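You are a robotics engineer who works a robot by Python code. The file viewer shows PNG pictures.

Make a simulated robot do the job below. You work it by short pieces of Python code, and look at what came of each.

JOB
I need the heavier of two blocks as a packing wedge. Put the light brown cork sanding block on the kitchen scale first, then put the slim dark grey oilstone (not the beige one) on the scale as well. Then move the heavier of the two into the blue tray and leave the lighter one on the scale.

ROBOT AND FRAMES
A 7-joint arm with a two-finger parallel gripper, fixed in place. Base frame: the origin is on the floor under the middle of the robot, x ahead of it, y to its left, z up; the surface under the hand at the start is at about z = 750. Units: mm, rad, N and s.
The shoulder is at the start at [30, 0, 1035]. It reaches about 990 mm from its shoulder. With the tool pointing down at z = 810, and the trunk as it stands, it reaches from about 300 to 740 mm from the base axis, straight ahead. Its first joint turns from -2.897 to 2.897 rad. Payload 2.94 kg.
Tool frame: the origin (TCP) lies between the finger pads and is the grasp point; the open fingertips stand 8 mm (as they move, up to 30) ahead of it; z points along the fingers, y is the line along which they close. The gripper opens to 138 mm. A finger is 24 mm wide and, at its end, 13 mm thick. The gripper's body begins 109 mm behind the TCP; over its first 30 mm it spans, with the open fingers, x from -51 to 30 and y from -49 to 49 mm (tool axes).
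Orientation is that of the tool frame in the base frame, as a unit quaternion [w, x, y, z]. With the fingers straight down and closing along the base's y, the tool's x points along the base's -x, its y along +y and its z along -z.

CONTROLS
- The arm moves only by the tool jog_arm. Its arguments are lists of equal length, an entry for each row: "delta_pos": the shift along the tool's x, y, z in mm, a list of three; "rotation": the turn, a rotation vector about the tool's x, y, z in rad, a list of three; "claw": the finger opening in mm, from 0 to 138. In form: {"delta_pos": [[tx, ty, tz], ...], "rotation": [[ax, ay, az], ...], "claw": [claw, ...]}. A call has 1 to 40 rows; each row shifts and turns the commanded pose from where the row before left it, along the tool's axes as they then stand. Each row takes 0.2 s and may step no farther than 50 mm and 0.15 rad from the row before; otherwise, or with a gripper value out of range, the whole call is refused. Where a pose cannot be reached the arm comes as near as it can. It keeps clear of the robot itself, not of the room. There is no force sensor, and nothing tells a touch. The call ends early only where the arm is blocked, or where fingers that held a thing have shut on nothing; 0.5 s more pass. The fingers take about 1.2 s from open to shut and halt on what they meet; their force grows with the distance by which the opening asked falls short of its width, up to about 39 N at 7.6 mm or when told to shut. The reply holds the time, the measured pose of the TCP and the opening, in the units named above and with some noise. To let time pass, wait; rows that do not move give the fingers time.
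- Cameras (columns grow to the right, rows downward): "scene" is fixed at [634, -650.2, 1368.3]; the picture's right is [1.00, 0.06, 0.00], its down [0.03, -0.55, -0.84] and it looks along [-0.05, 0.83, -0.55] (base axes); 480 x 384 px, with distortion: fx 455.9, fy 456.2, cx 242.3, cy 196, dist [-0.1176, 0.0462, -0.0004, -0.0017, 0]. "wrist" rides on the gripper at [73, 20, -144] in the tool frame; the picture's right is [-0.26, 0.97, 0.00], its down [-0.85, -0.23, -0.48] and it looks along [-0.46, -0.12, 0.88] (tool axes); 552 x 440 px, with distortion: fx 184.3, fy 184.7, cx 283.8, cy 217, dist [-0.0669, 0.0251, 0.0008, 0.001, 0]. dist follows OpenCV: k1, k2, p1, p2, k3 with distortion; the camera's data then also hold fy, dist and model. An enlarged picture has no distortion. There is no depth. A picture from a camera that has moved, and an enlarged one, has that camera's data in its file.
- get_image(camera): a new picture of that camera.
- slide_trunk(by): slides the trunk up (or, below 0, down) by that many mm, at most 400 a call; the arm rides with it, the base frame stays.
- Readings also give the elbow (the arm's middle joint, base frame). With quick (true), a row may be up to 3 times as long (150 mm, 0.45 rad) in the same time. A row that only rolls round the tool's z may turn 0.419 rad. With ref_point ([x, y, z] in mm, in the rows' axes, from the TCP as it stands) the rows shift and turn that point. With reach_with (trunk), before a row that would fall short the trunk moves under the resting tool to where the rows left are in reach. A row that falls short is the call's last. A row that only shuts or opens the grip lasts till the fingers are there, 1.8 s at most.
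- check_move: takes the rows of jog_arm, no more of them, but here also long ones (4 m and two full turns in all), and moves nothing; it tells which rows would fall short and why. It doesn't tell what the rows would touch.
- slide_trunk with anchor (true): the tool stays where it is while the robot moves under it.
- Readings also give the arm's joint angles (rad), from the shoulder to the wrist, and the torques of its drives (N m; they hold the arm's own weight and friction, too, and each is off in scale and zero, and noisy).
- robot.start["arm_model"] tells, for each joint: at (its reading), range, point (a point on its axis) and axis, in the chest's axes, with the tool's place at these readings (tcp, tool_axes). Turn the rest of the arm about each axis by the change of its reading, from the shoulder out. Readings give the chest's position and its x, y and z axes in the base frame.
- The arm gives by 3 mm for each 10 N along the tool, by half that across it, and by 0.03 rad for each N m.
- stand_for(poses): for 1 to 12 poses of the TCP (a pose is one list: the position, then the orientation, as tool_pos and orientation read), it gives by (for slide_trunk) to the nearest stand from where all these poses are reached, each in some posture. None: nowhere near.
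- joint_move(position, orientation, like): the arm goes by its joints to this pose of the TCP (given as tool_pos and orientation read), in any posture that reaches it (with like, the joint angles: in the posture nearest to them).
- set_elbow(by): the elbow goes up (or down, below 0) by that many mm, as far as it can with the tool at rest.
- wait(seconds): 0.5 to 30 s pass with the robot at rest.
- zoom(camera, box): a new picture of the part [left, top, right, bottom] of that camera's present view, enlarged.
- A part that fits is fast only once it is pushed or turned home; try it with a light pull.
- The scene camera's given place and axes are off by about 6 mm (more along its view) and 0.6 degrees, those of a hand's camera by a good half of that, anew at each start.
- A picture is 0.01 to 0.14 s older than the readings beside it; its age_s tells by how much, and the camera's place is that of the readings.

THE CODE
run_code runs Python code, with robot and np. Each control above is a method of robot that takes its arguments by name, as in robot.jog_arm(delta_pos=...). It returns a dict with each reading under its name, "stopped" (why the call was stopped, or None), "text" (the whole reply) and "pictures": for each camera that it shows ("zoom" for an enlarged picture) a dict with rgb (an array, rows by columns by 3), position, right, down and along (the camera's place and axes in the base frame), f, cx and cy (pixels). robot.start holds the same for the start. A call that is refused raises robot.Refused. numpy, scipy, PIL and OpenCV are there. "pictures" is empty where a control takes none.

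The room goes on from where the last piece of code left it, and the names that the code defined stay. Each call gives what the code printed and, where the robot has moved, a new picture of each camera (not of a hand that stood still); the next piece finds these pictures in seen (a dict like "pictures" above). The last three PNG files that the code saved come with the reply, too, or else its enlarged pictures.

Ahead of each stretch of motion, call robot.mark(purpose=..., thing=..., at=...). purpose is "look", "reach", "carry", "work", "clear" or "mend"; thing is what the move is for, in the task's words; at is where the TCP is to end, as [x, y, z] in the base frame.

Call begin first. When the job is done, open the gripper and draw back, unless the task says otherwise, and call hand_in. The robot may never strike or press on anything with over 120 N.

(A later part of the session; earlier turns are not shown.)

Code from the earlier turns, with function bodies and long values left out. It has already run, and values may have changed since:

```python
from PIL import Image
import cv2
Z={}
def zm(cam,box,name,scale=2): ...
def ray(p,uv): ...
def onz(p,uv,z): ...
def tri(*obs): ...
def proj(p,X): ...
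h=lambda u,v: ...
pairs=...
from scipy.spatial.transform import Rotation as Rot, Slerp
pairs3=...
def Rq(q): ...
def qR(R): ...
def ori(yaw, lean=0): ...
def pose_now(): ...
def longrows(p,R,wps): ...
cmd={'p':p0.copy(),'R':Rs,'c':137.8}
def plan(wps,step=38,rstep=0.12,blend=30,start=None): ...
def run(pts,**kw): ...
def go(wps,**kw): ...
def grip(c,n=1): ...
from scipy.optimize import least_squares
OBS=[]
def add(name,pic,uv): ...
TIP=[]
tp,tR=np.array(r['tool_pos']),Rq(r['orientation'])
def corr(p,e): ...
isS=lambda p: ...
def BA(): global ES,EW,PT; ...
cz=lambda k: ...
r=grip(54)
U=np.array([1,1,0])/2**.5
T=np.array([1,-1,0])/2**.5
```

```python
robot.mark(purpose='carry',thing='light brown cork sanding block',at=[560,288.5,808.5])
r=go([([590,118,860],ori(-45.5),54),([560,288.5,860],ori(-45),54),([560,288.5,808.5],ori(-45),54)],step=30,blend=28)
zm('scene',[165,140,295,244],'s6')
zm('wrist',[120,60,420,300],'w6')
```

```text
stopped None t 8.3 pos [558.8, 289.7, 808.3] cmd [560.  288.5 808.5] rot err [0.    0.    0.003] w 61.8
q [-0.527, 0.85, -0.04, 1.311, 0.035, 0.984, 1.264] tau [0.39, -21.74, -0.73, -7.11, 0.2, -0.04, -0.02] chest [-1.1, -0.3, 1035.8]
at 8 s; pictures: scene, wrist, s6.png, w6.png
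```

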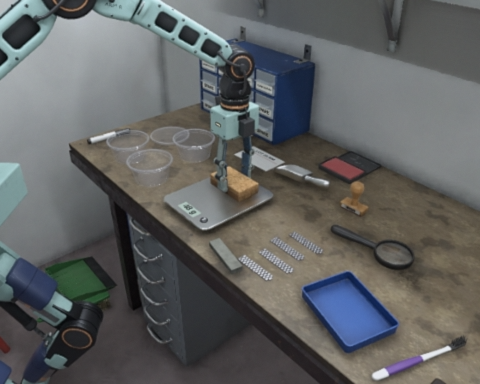

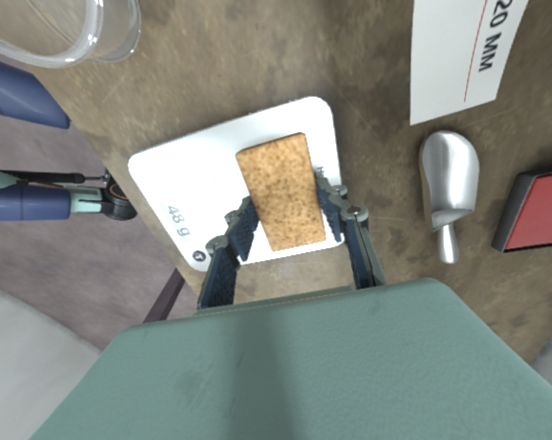

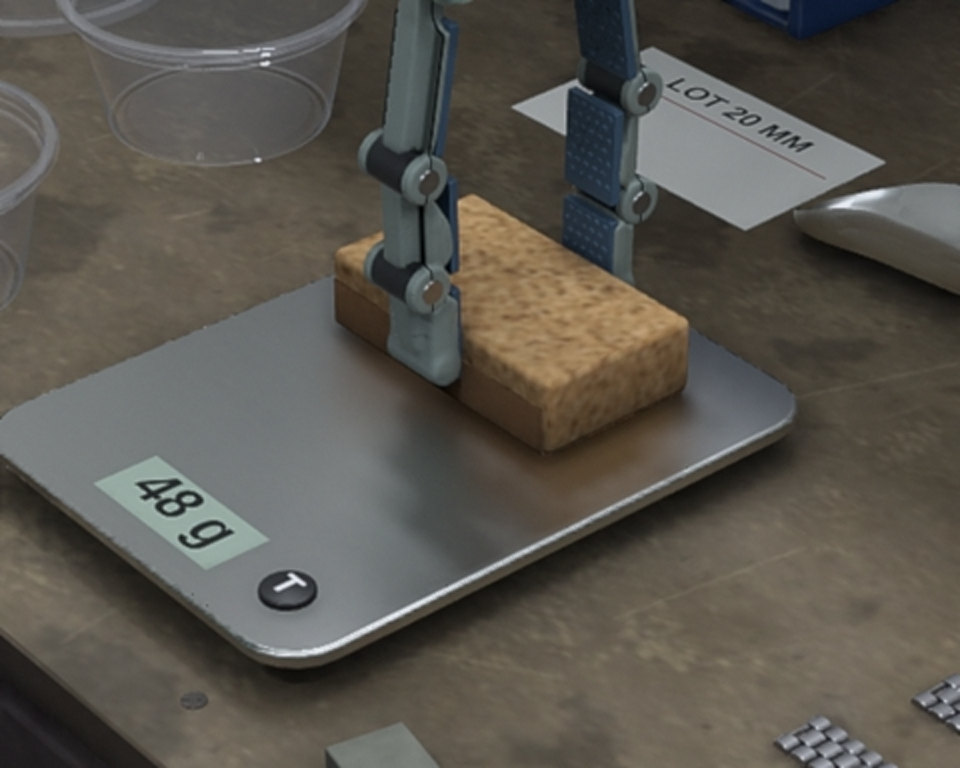

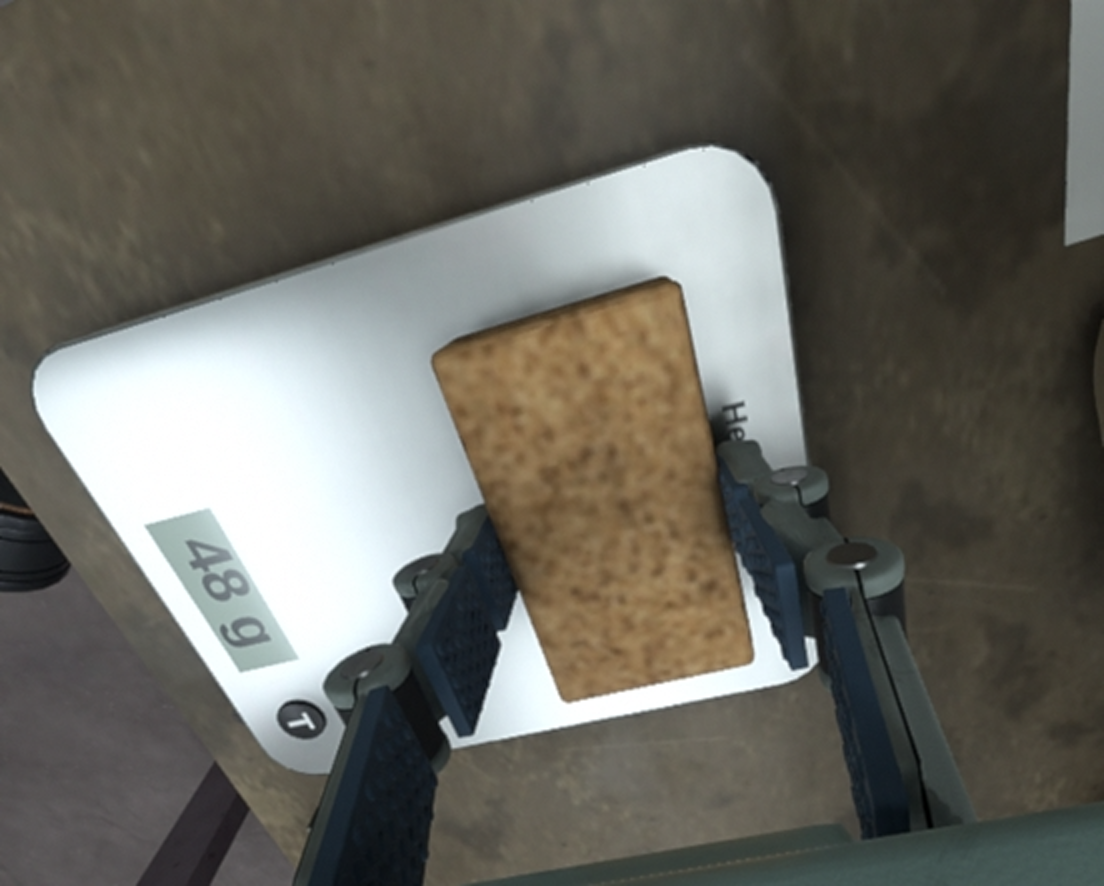

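```python
robot.mark(purpose='clear',thing='light brown cork sanding block',at=[560,288.5,865])
r=grip(76)
robot.mark(purpose='reach',thing='slim dark grey oilstone',at=[557,58.5,779.5])
r=go([([560,288.5,868],ori(-45),76),([557,58.5,868],ori(-57.1),42),([557,58.5,815],ori(-57.1),42)],step=34,blend=28)
zm('scene',[165,165,295,285],'s7')
zm('wrist',[170,110,400,300],'w7')
```

```text
stopped None t 8.8 pos [559.2, 289.7, 808.1] cmd [560.  288.5 808.5] rot err [0.    0.    0.003] w 75.5
q [-0.527, 0.852, -0.038, 1.309, 0.035, 0.984, 1.264] tau [0.02, -21.69, -0.75, -7.3, 0.24, -0.04, 0.03] chest [-1.1, -0.3, 1035.8]
stopped None t 12.0 pos [557.4, 59.5, 813.9] cmd [557.   58.5 815. ] rot err [0.003 0.001 0.002] w 41.8
q [-0.197, 0.668, -0.12, 1.646, 0.103, 0.834, 1.026] tau [0.4, -19.44, -1.09, -6.53, 0.25, -0.03, -0.02] chest [-1.1, -0.3, 1035.8]
at 12 s; pictures: scene, wrist, s7.png, w7.png
```

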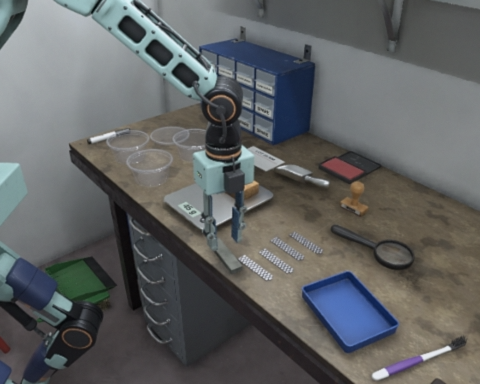

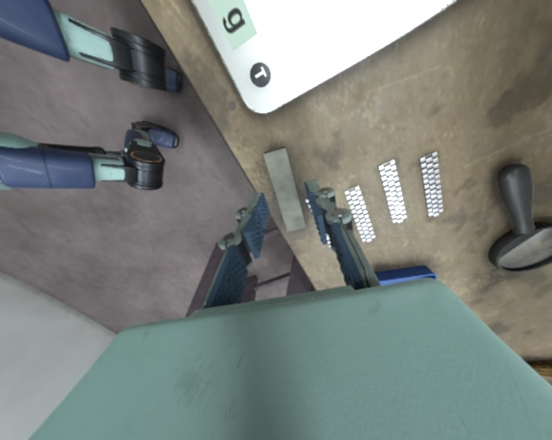

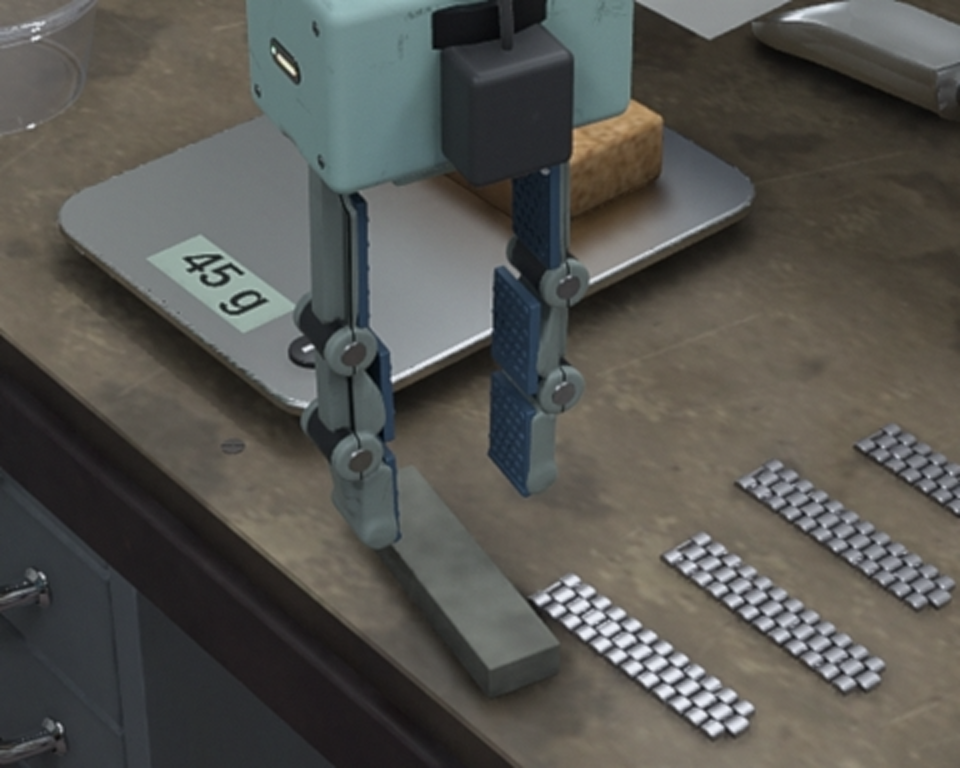

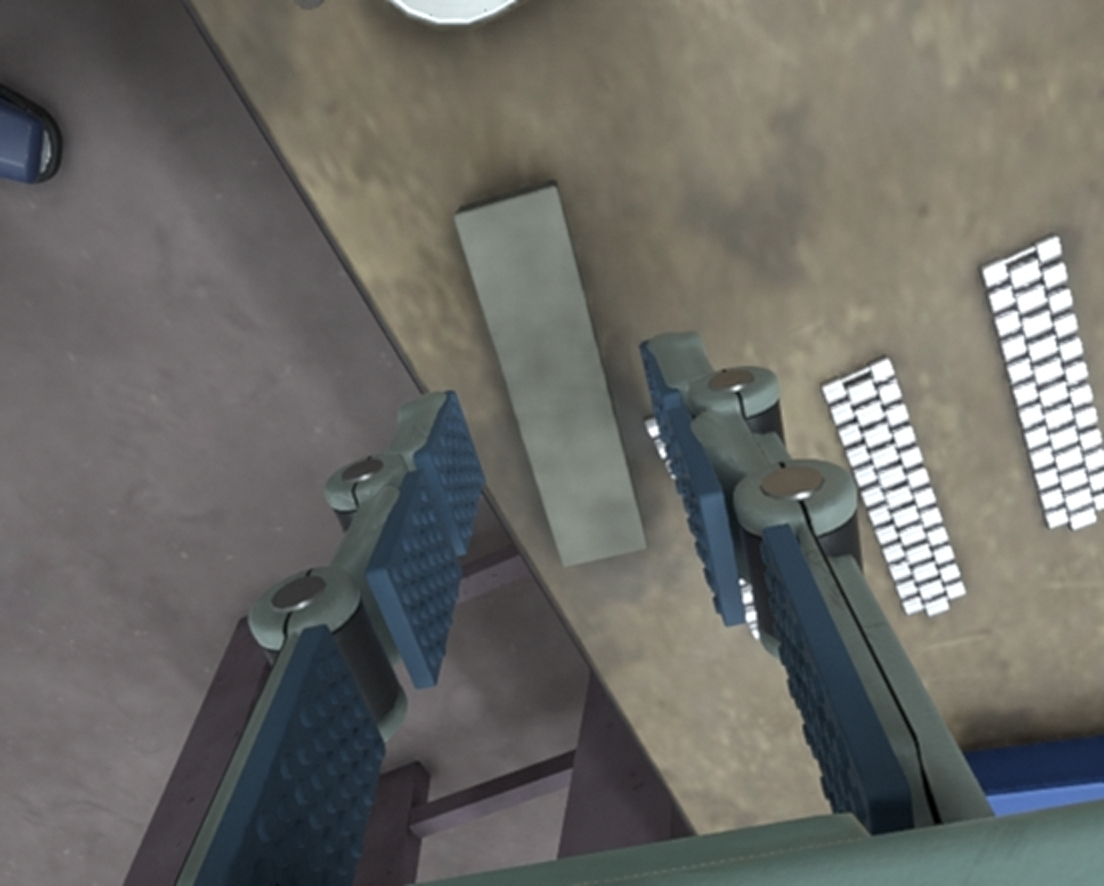

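```python
for k,uv in {'stA':(455,215),'stB':(555,185),'stC':(646,547),'stD':(564,567),'band3':(1058,235),'band3b':(981,269)}.items(): add(k,'w7',uv)
add('stD','s1',(392,665))
for k,uv in {'d1':(145,524),'d2':(210,508),'d3':(298,658),'d4':(241,672),'T':(301,720)}.items(): add(k,'w6',uv)
tp,tR=np.array(r['tool_pos']),Rq(r['orientation'])
for pic,xy,uv in [('w7',(1,20.9),(640,343)),('w7',(1,-20.9),(454,391)),('w7',(-1,-20.9),(485,480)),('s7',(1,20.9),(489,455)),('s7',(-1,20.9),(524,494)),('s7',(-1,-20.9),(399,537))]:
    TIP.append((pic,tp,tR,xy,1,np.array(h(*uv))))
BA()
print(np.mean([PT['st'+k] for k in 'ABCD'],0))
zm('scene',[170,190,220,230],'disp',1)
```

```text
cost 35.60106058806183 157 ES [ 2.031 -0.791  6.15  -0.004 -0.006 -0.02 ] EW [ 0.925  1.788  1.666  0.001 -0.014 -0.009] hw,tz [11.495 28.067 30.944] [0.27  2.923 2.926]
T [501.2 155.6 765.3] [0.4 0.4 3. ]
band1 [584.8  52.7 748.7] [0.4 0.5 3. ]
band3 [661.9 129.8 748.2] [0.6 0.5 3.1]
band3b [648.8 116.9 748.4] [0.5 0.5 3.1]
corkA [527.4 137.4 773.7] [0.6 0.7 3.1]
corkB [570.  181.  773.5] [0.6 0.7 3.2]
corkC [646.5 103.7 774.5] [0.7 0.7 3.1]
corkD [604.4  60.4 773.7] [0.7 0.8 3.1]
d1 [432.7 207.5 763.5] [0.4 0.6 3. ]
d2 [449.6 224.1 763.5] [0.4 0.6 3. ]
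d3 [491.7 182.2 763.9] [0.4 0.5 3. ]
d4 [475.1 165.  763.6] [0.4 0.6 3. ]
screw [477.1 123.9 745.9] [0.4 0.4 3. ]
stA [521.4  90.1 758.5] [0.4 0.4 3. ]
stB [541.7 103.7 758.3] [0.3 0.4 3. ]
stC [596.2  20.4 759.1] [0.4 0.5 2.9]
stD [576.3   6.8 759.1] [0.5 0.6 3. ]
[558.887  55.265 758.745]
at 12 s; pictures: disp.png
```

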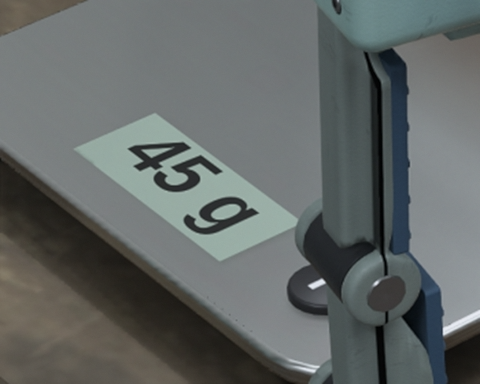

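```python
robot.mark(purpose='reach',thing='slim dark grey oilstone',at=[557.3,57.8,780.5])
r=go([([557.3,57.8,780.5],ori(-56.8),42)],step=22)
r=grip(17)
zm('scene',[195,205,275,280],'s8')
```

```text
stopped None t 13.1 pos [557.7, 57.4, 781.4] cmd [557.3  57.8 780.5] rot err [ 0.003  0.001 -0.003] w 41.8
q [-0.19, 0.73, -0.113, 1.653, 0.113, 0.766, 1.018] tau [0.05, -20.14, -1.07, -5.62, 0.26, -0.21, 0.0] chest [-1.1, -0.3, 1035.9]
stopped None t 14.4 pos [558.3, 58.3, 778.6] cmd [557.3  57.8 780.5] rot err [0.004 0.003 0.009] w 25.1
q [-0.188, 0.73, -0.112, 1.651, 0.112, 0.766, 1.009] tau [0.27, -19.99, -0.95, -5.53, 0.33, -0.01, -0.03] chest [-1.1, -0.3, 1035.8]
at 14 s; pictures: scene, wrist, s8.png
```

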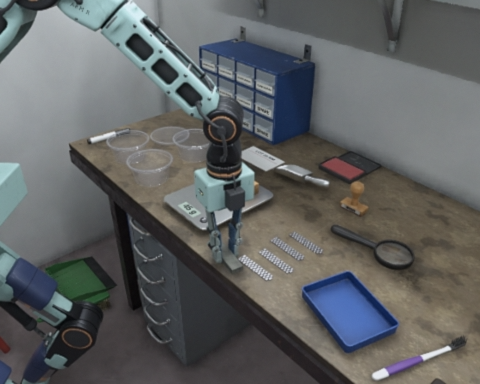

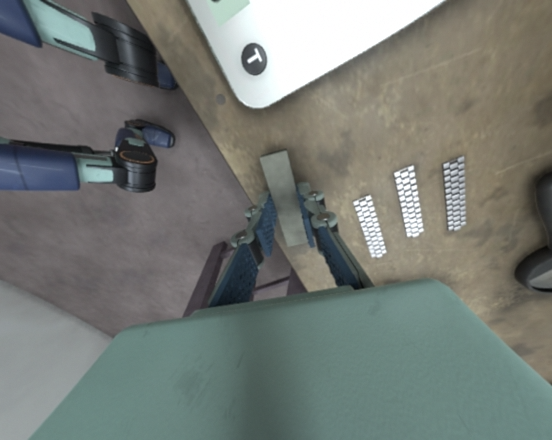

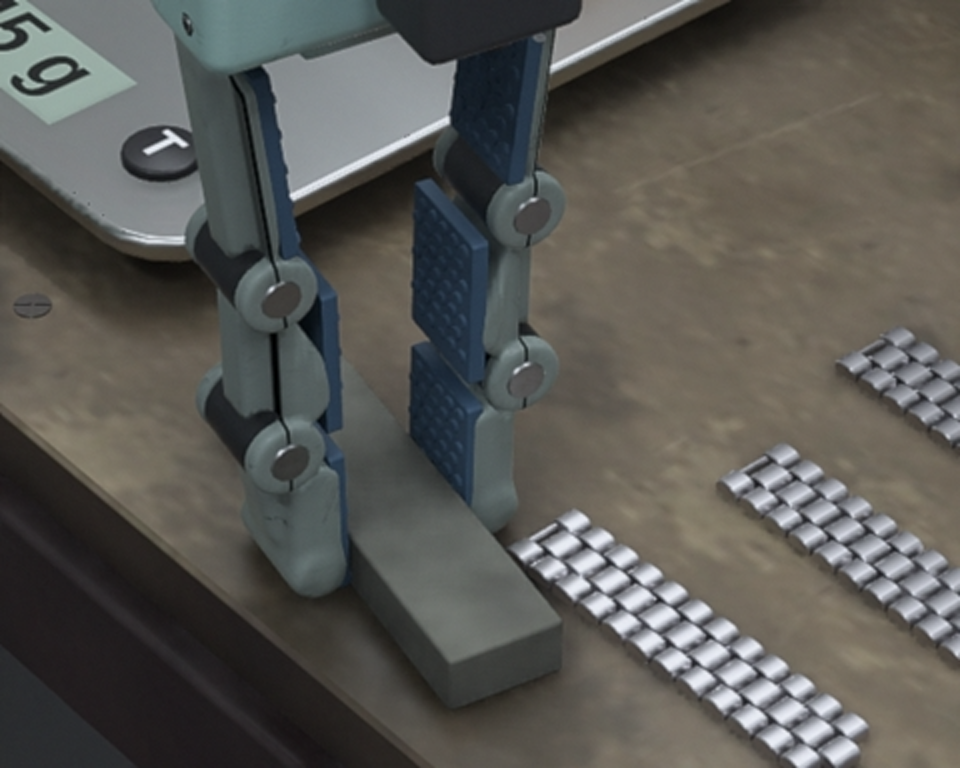

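```python
robot.mark(purpose='carry',thing='slim dark grey oilstone',at=[495.7,232.6,798])
r=go([([557.3,57.8,845],ori(-56.8),17),([495.7,232.6,845],ori(-45),17),([495.7,232.6,798.2],ori(-45),17)],step=30,blend=28)
zm('scene',[160,150,280,246],'s9')
zm('wrist',[150,80,400,280],'w9')
```

```text
stopped stopped in row 8: the held thing left the tool; the commanded pose is now the measured one t 16.2 pos [520.0, 163.3, 846.4] cmd [495.7 232.6 798.2] rot err [-0.004  0.002 -0.084] w 17.1
q [-0.389, 0.583, -0.091, 1.684, 0.061, 0.878, 1.141] tau [0.53, -19.0, -1.06, -6.76, 0.33, -0.04, -0.03] chest [-1.0, -0.1, 1035.8]
at 16 s; pictures: scene, wrist, s9.png, w9.png
```

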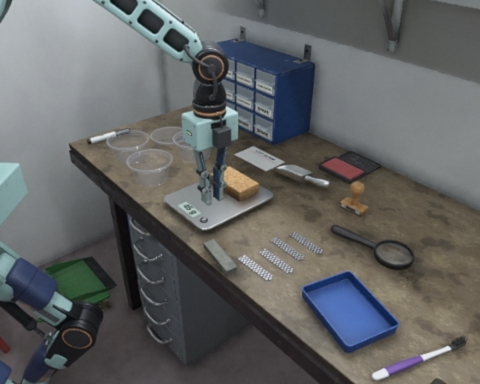

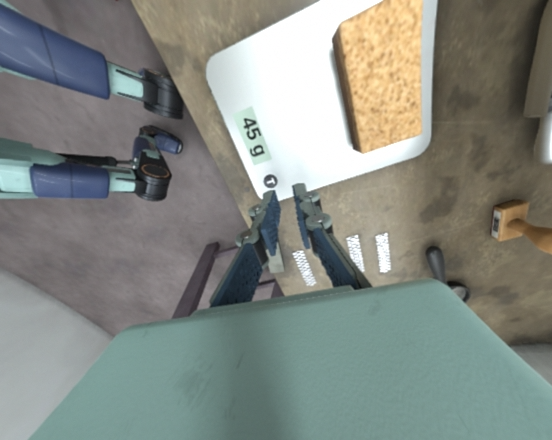

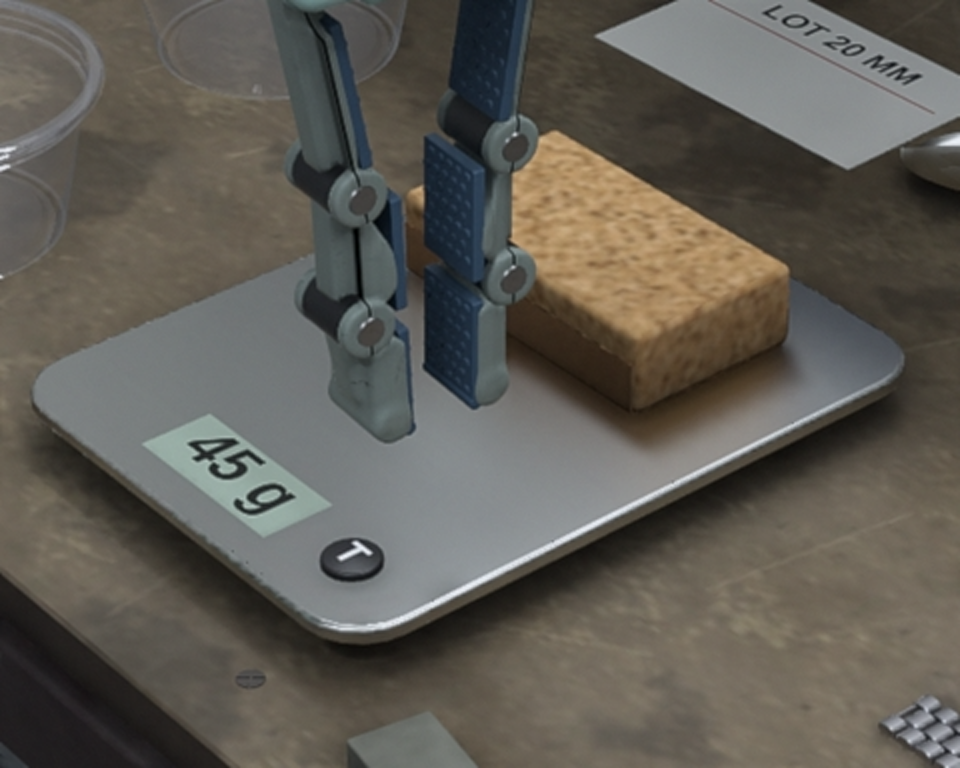

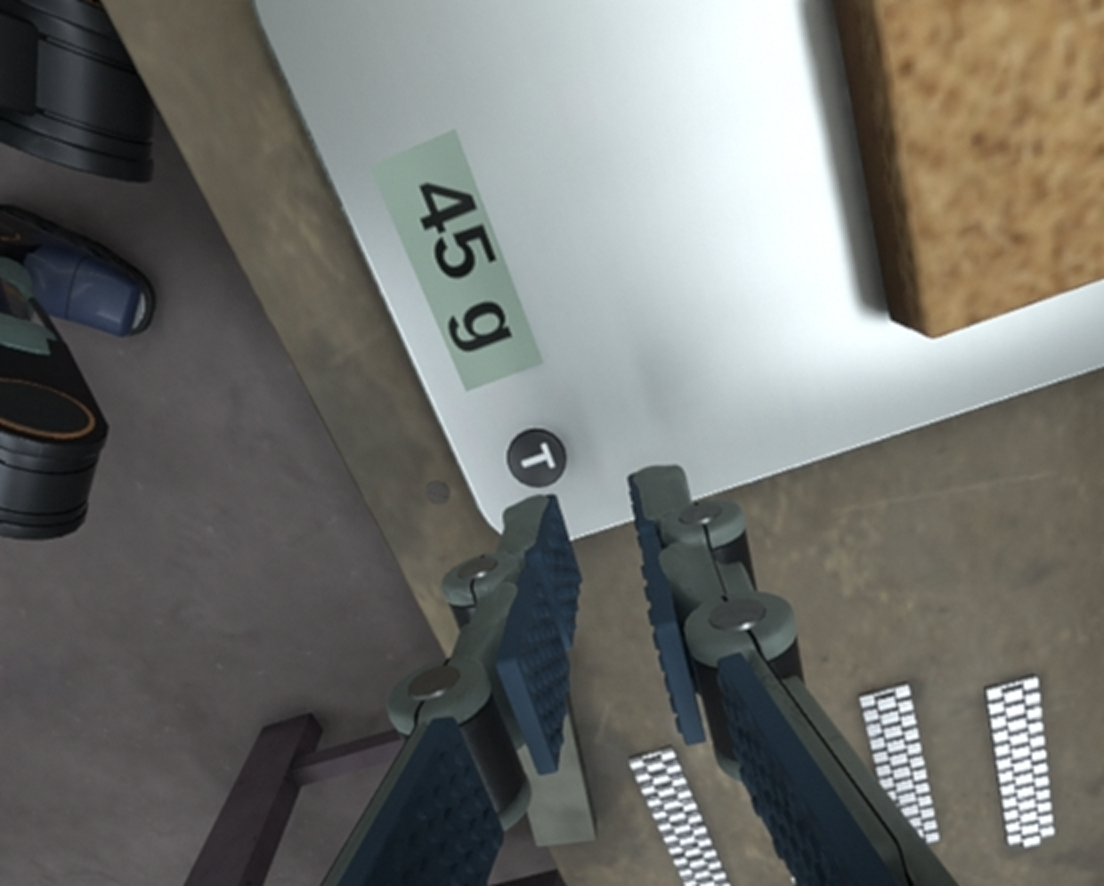

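```python
print(r['text'])
cmd.update(p=np.array(r['tool_pos'],float),R=Rq(r['orientation']),c=17)
zm('scene',[190,220,270,284],'s10')
zm('wrist',[240,215,332,289],'w10')
am=robot.start['arm_model']
def fk(q):
    P=np.array(am['tcp'],float);R=Rot.from_matrix(np.array(am['tool_axes']).T)
    for i in range(6,-1,-1):
        Q=Rot.from_rotvec(np.array(am['axis'][i])*(q[i]-am['at'][i]));c=np.array(am['point'][i]);P=c+Q.apply(P-c);R=Q*R
    return P+[-1.1,-.3,1035.8]
print(fk([-0.19, 0.73, -0.113, 1.653, 0.113, 0.766, 1.018]),fk([-0.188, 0.73, -0.112, 1.651, 0.112, 0.766, 1.009]))
```

```text
time_s: 16.2
tool_pos: [520.0, 163.3, 846.4]
orientation: [0.0, 0.421, 0.907, -0.002]
gripper_width: 17.1
joint angles: [-0.389, 0.583, -0.091, 1.684, 0.061, 0.878, 1.141]
joint torques: [0.53, -19.0, -1.06, -6.76, 0.33, -0.04, -0.03]
elbow: [240.6, 83.5, 1318.6]
joints allow a turn about the tool's z of: [2.618, -4.887]
trunk travel left (down, up): [-255.0, 198.0]
chest position: [-1.0, -0.1, 1035.8]
chest axes: [[1.0, -0.0001, -0.0001], [0.0001, 1.0, -0.0003], [0.0001, 0.0003, 1.0]]
stopped in row 8: the held thing left the tool; the commanded pose is now the measured one
[556.53   57.787 780.35 ] [557.567  57.248 780.852]
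at 16 s; pictures: s10.png, w10.png
```

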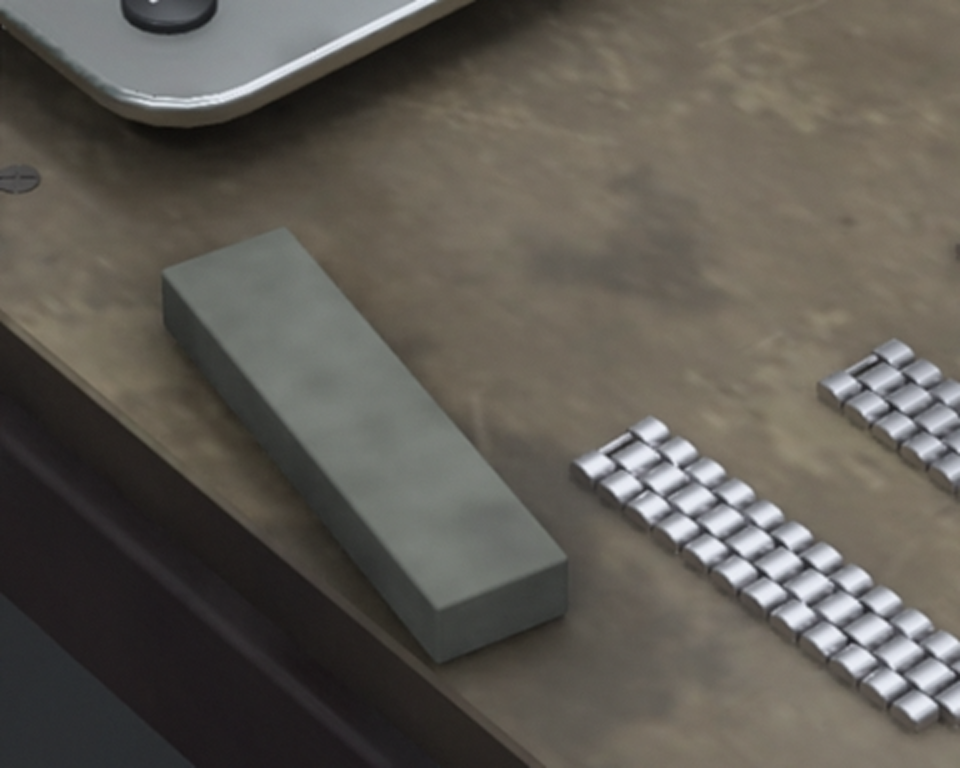

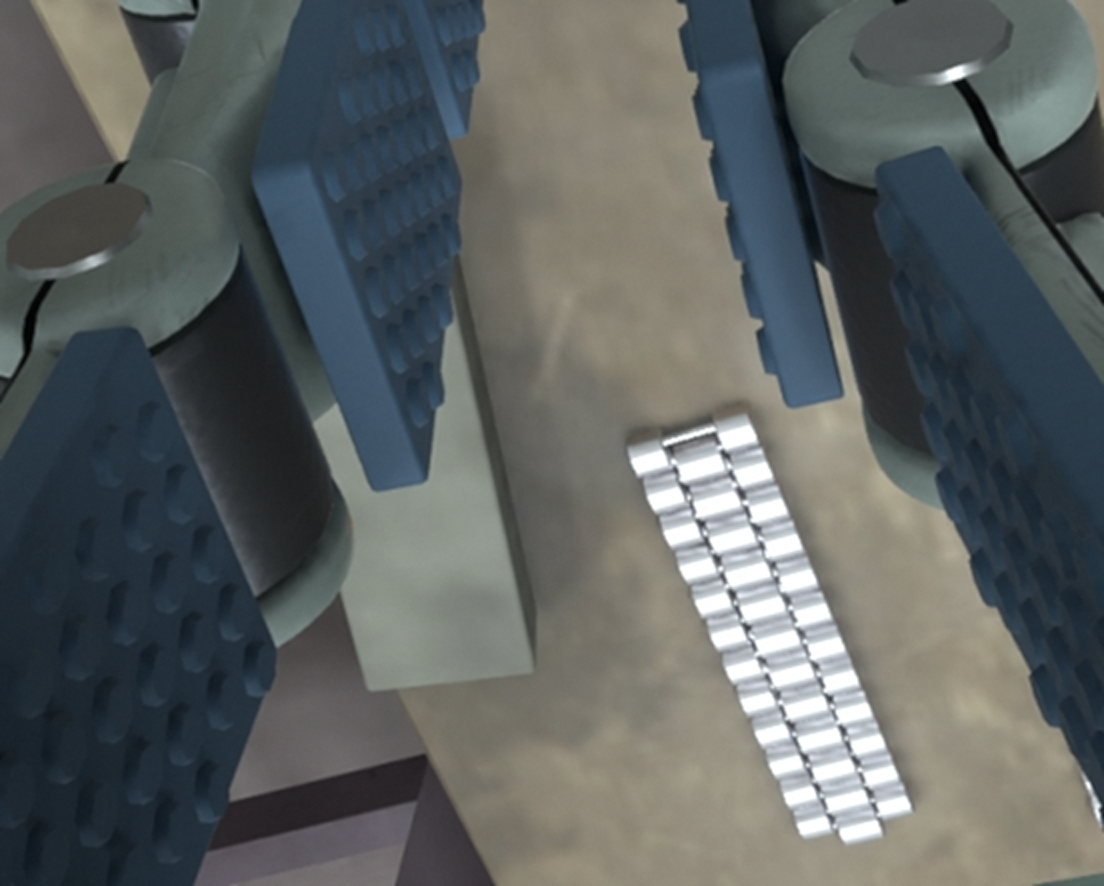

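```python
cs=[onz(cz('s10'),h(*uv),758.8) for uv in [(162,271),(286,227),(568,559),(437,611)]]
print(cs,np.mean(cs,0));d=cs[2]+cs[3]-cs[0]-cs[1];print(np.degrees(np.arctan2(d[1],d[0])))
print([onz(cz('w10'),h(*uv),758.8) for uv in [(532,672),(368,690)]])
def overlay(k,pts,name):
    im=cv2.resize(Z[k]['rgb'],None,fx=2,fy=2,interpolation=cv2.INTER_CUBIC).copy()
    for P in pts:
        u=proj(cz(k),P)*2+.5;cv2.circle(im,(int(round(u[0])),int(round(u[1]))),2,(255,0,0),-1)
    Image.fromarray(im).save(name)
b=np.array([557.8,57.5,0])+ori(-56.6).apply([-11.5,-12.5,0])
overlay('s8',[b+[0,0,z] for z in (746.3,750,754,758.8)],'o.png')
```

```text
[array([509.835,  84.789, 758.8  ]), array([529.9  ,  98.768, 758.8  ]), array([586.478,  17.373, 758.8  ]), array([566.356,   3.28 , 758.8  ])] [548.142  51.052 758.8  ]
-55.22889036798326
[array([583.378,  18.263, 758.8  ]), array([563.55 ,   4.507, 758.8  ])]
at 16 s; pictures: o.png
```

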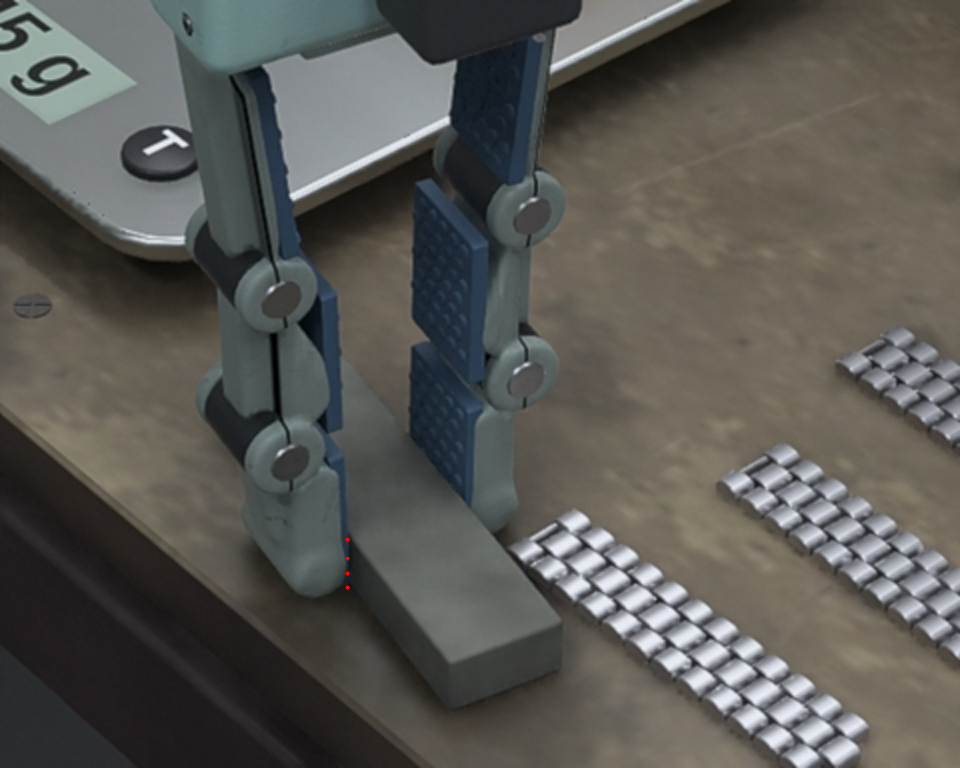

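```python
robot.mark(purpose='mend',thing='slim dark grey oilstone',at=[547,51.5,780.5])
r=go([([547,51.5,846],ori(-55.3),44),([547,51.5,808],ori(-55.3),44)],step=30,blend=20)
print(fk(r['joint angles']))
zm('scene',[185,205,275,280],'s11')
zm('wrist',[200,130,370,270],'w11')
```

```text
stopped None t 18.2 pos [547.9, 52.2, 807.7] cmd [547.   51.5 808. ] rot err [0.005 0.004 0.007] w 44.0
q [-0.188, 0.66, -0.122, 1.688, 0.108, 0.805, 0.977] tau [-0.52, -19.5, -1.19, -5.76, 0.21, -0.21, 0.07] chest [-1.1, -0.3, 1035.8]
[546.097  51.351 807.879]
at 18 s; pictures: scene, wrist, s11.png, w11.png
```

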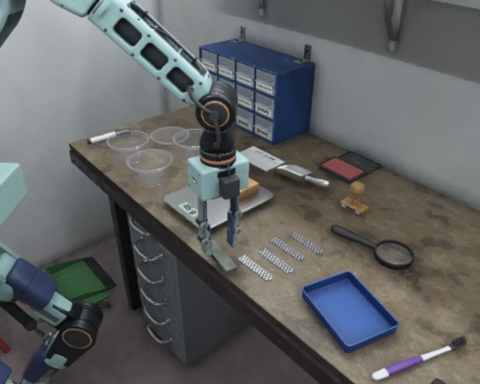

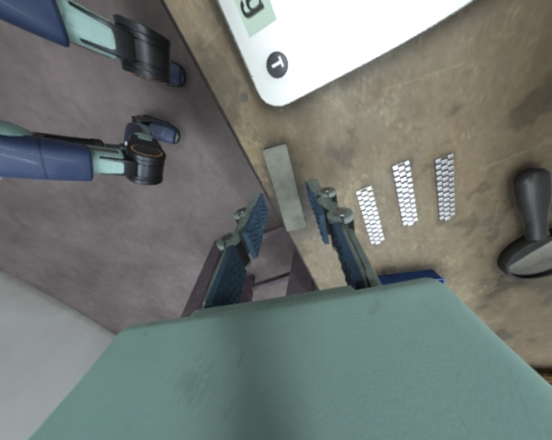

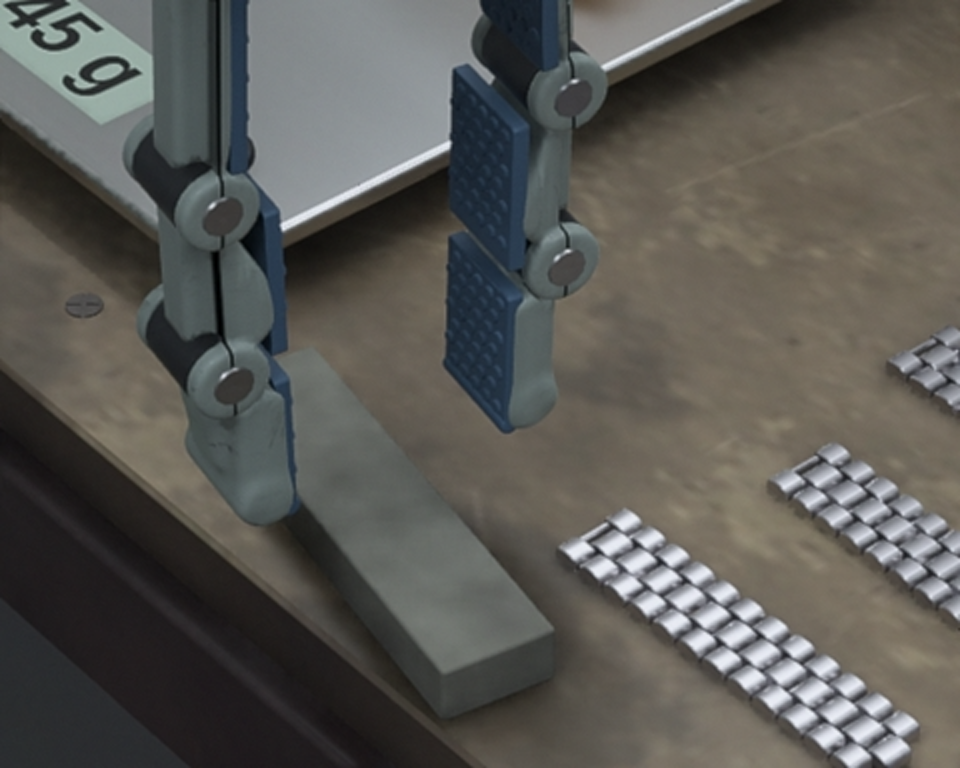

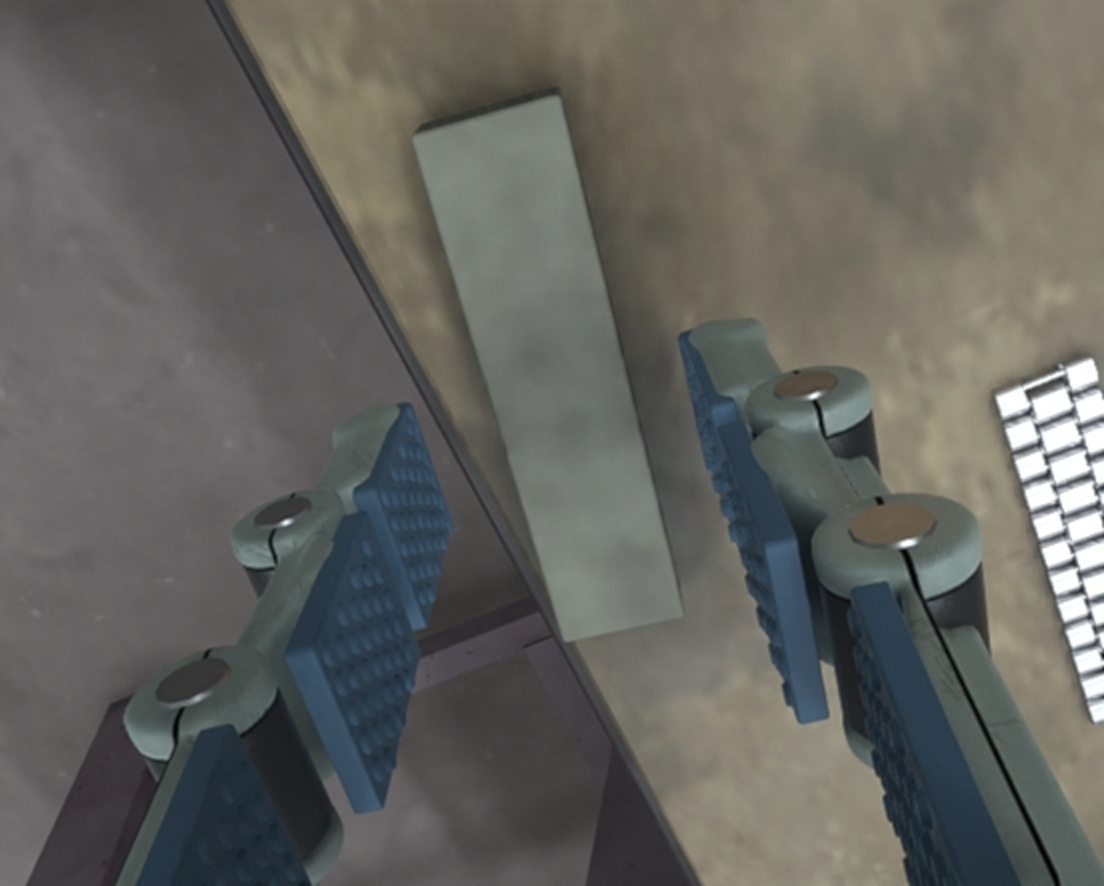

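```python
cs=[onz(cz('w11'),h(*uv),758.8) for uv in [(413,137),(559,94),(683,616),(564,642)]]
c=np.mean(cs,0);d=cs[2]+cs[3]-cs[0]-cs[1];print(c,np.degrees(np.arctan2(d[1],d[0])))
assert np.linalg.norm(c[:2]-[547.5,51.5])<3
robot.mark(purpose='mend',thing='slim dark grey oilstone',at=[547.7,51.3,780.5])
r=go([([547.7,51.3,780.5],ori(-55.3),44)],step=20)
r=grip(0)
zm('wrist',[200,130,370,270],'w12')
robot.mark(purpose='carry',thing='slim dark grey oilstone',at=[495.7,232.6,798])
r=go([([547.7,51.3,790],ori(-55.3),0),([549,75,812],ori(-53),0)],step=8,blend=5)
zm('wrist',[200,130,370,270],'w13')
zm('scene',[185,190,275,270],'s13')
```

```text
[548.125  51.938 758.8  ] -55.53484293302434
stopped None t 19.4 pos [549.7, 50.0, 780.4] cmd [547.7  51.3 780.5] rot err [0.004 0.003 0.007] w 44.0
q [-0.182, 0.71, -0.117, 1.688, 0.115, 0.752, 0.969] tau [0.23, -19.19, -1.11, -6.08, 0.29, -0.19, 0.01] chest [-1.1, -0.3, 1035.8]
stopped None t 20.1 pos [549.8, 50.0, 780.4] cmd [547.7  51.3 780.5] rot err [0.004 0.003 0.007] w 25.3
q [-0.182, 0.71, -0.117, 1.688, 0.115, 0.752, 0.969] tau [-0.06, -19.66, -1.06, -5.71, 0.27, -0.25, 0.04] chest [-1.1, -0.3, 1035.8]
stopped None t 22.0 pos [548.7, 75.8, 812.8] cmd [549.  75. 812.] rot err [-0.002  0.001  0.005] w 25.3
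q [-0.23, 0.658, -0.115, 1.674, 0.096, 0.817, 0.991] tau [-0.13, -19.43, -1.36, -6.69, 0.22, -0.02, 0.02] chest [-1.0, -0.3, 1035.8]
at 22 s; pictures: scene, wrist, w12.png, w13.png, s13.png
```

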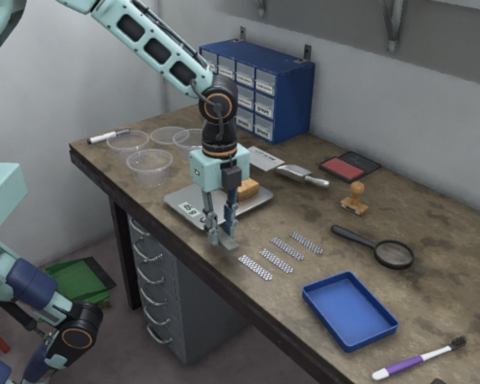

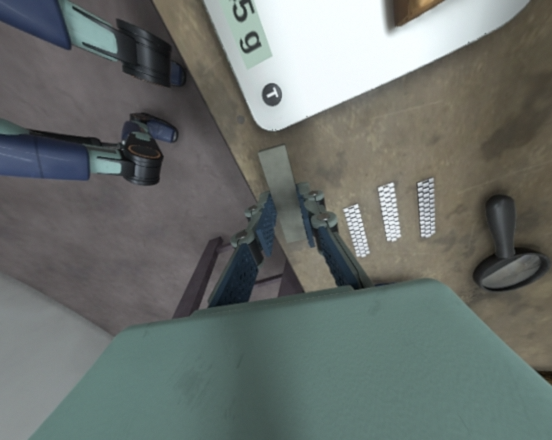

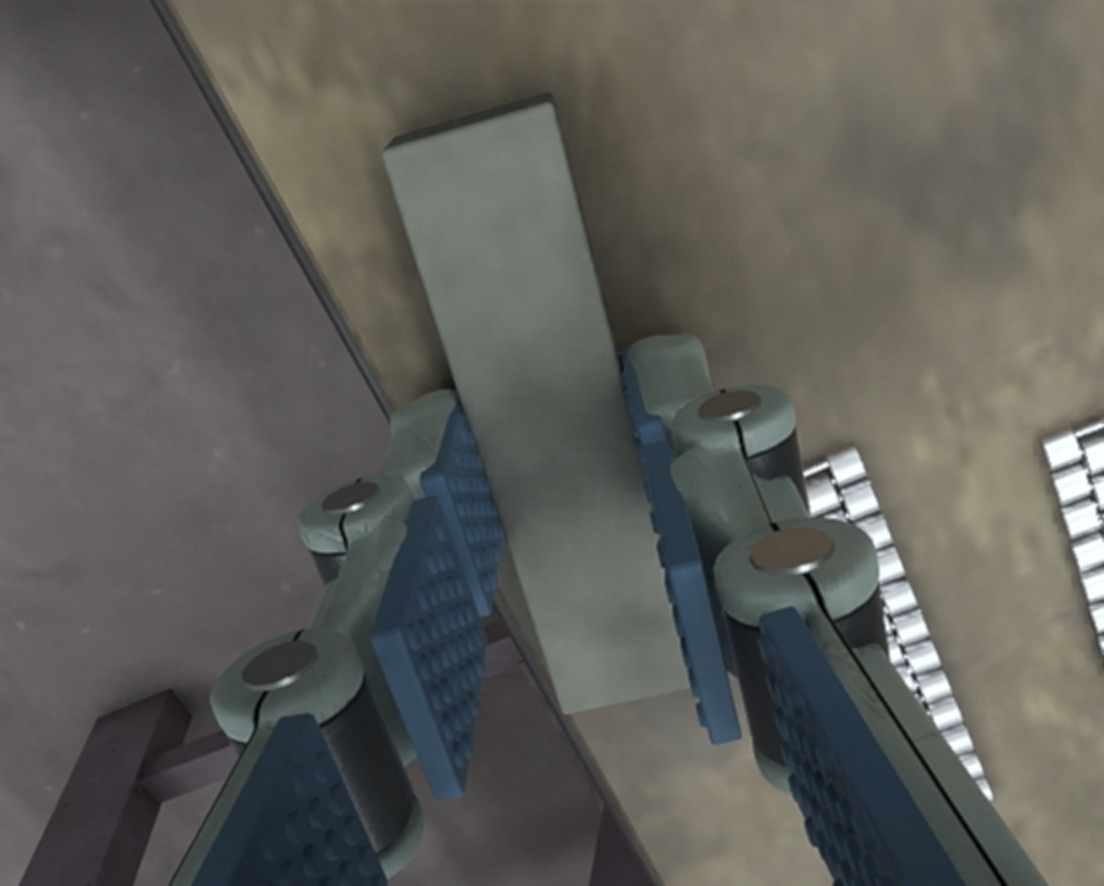

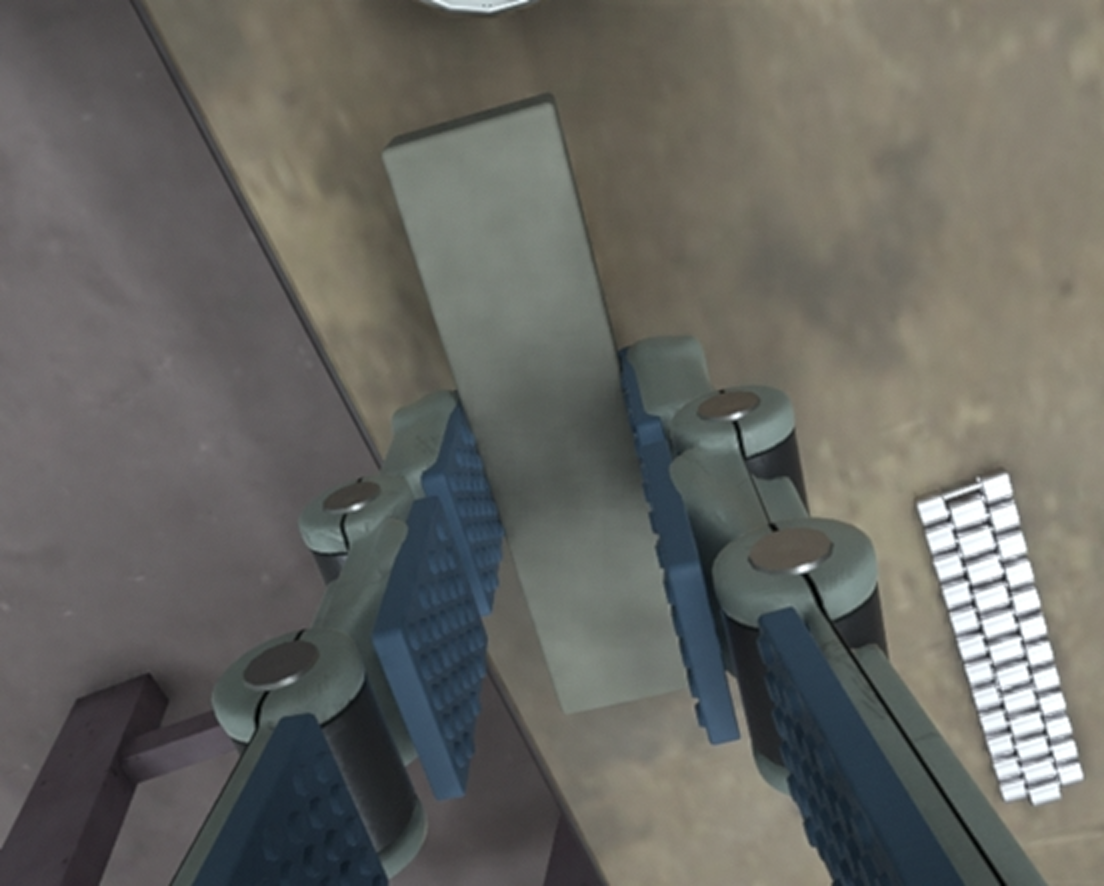

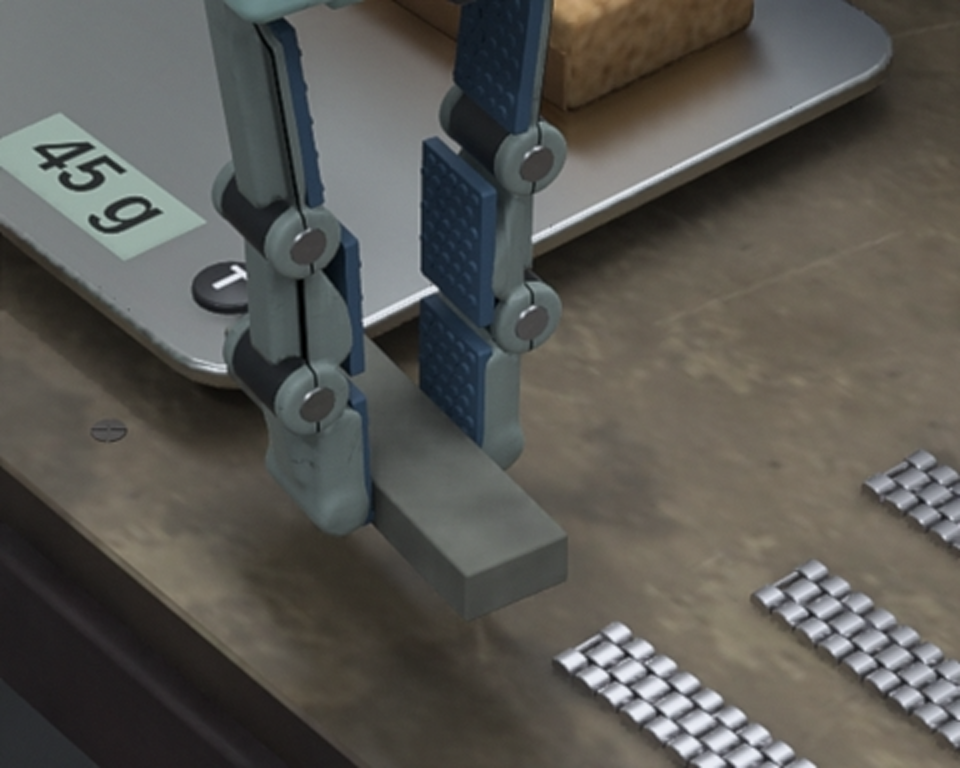

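```python
ut=lambda u,t,z:U*u+T*t+[0,0,z]
robot.mark(purpose='carry',thing='slim dark grey oilstone',at=ut(515,191,798).tolist())
r=go([(ut(512,285,820),ori(-46),0),(ut(515,191,820),ori(-45),0),(ut(515,191,798),ori(-45),0)],step=20,blend=35)
print(fk(r['joint angles']))
zm('scene',[160,150,280,246],'s14')
zm('wrist',[150,80,400,280],'w14')
```

```text
stopped None t 24.9 pos [499.6, 228.8, 799.4] cmd [499.217 229.103 798.   ] rot err [ 0.004  0.    -0.   ] w 25.3
q [-0.504, 0.675, -0.072, 1.686, 0.07, 0.782, 1.185] tau [0.03, -17.93, -0.37, -6.09, 0.4, -0.2, -0.01] chest [-1.2, -0.4, 1035.9]
[498.662 228.489 799.462]
at 25 s; pictures: scene, wrist, s14.png, w14.png
```

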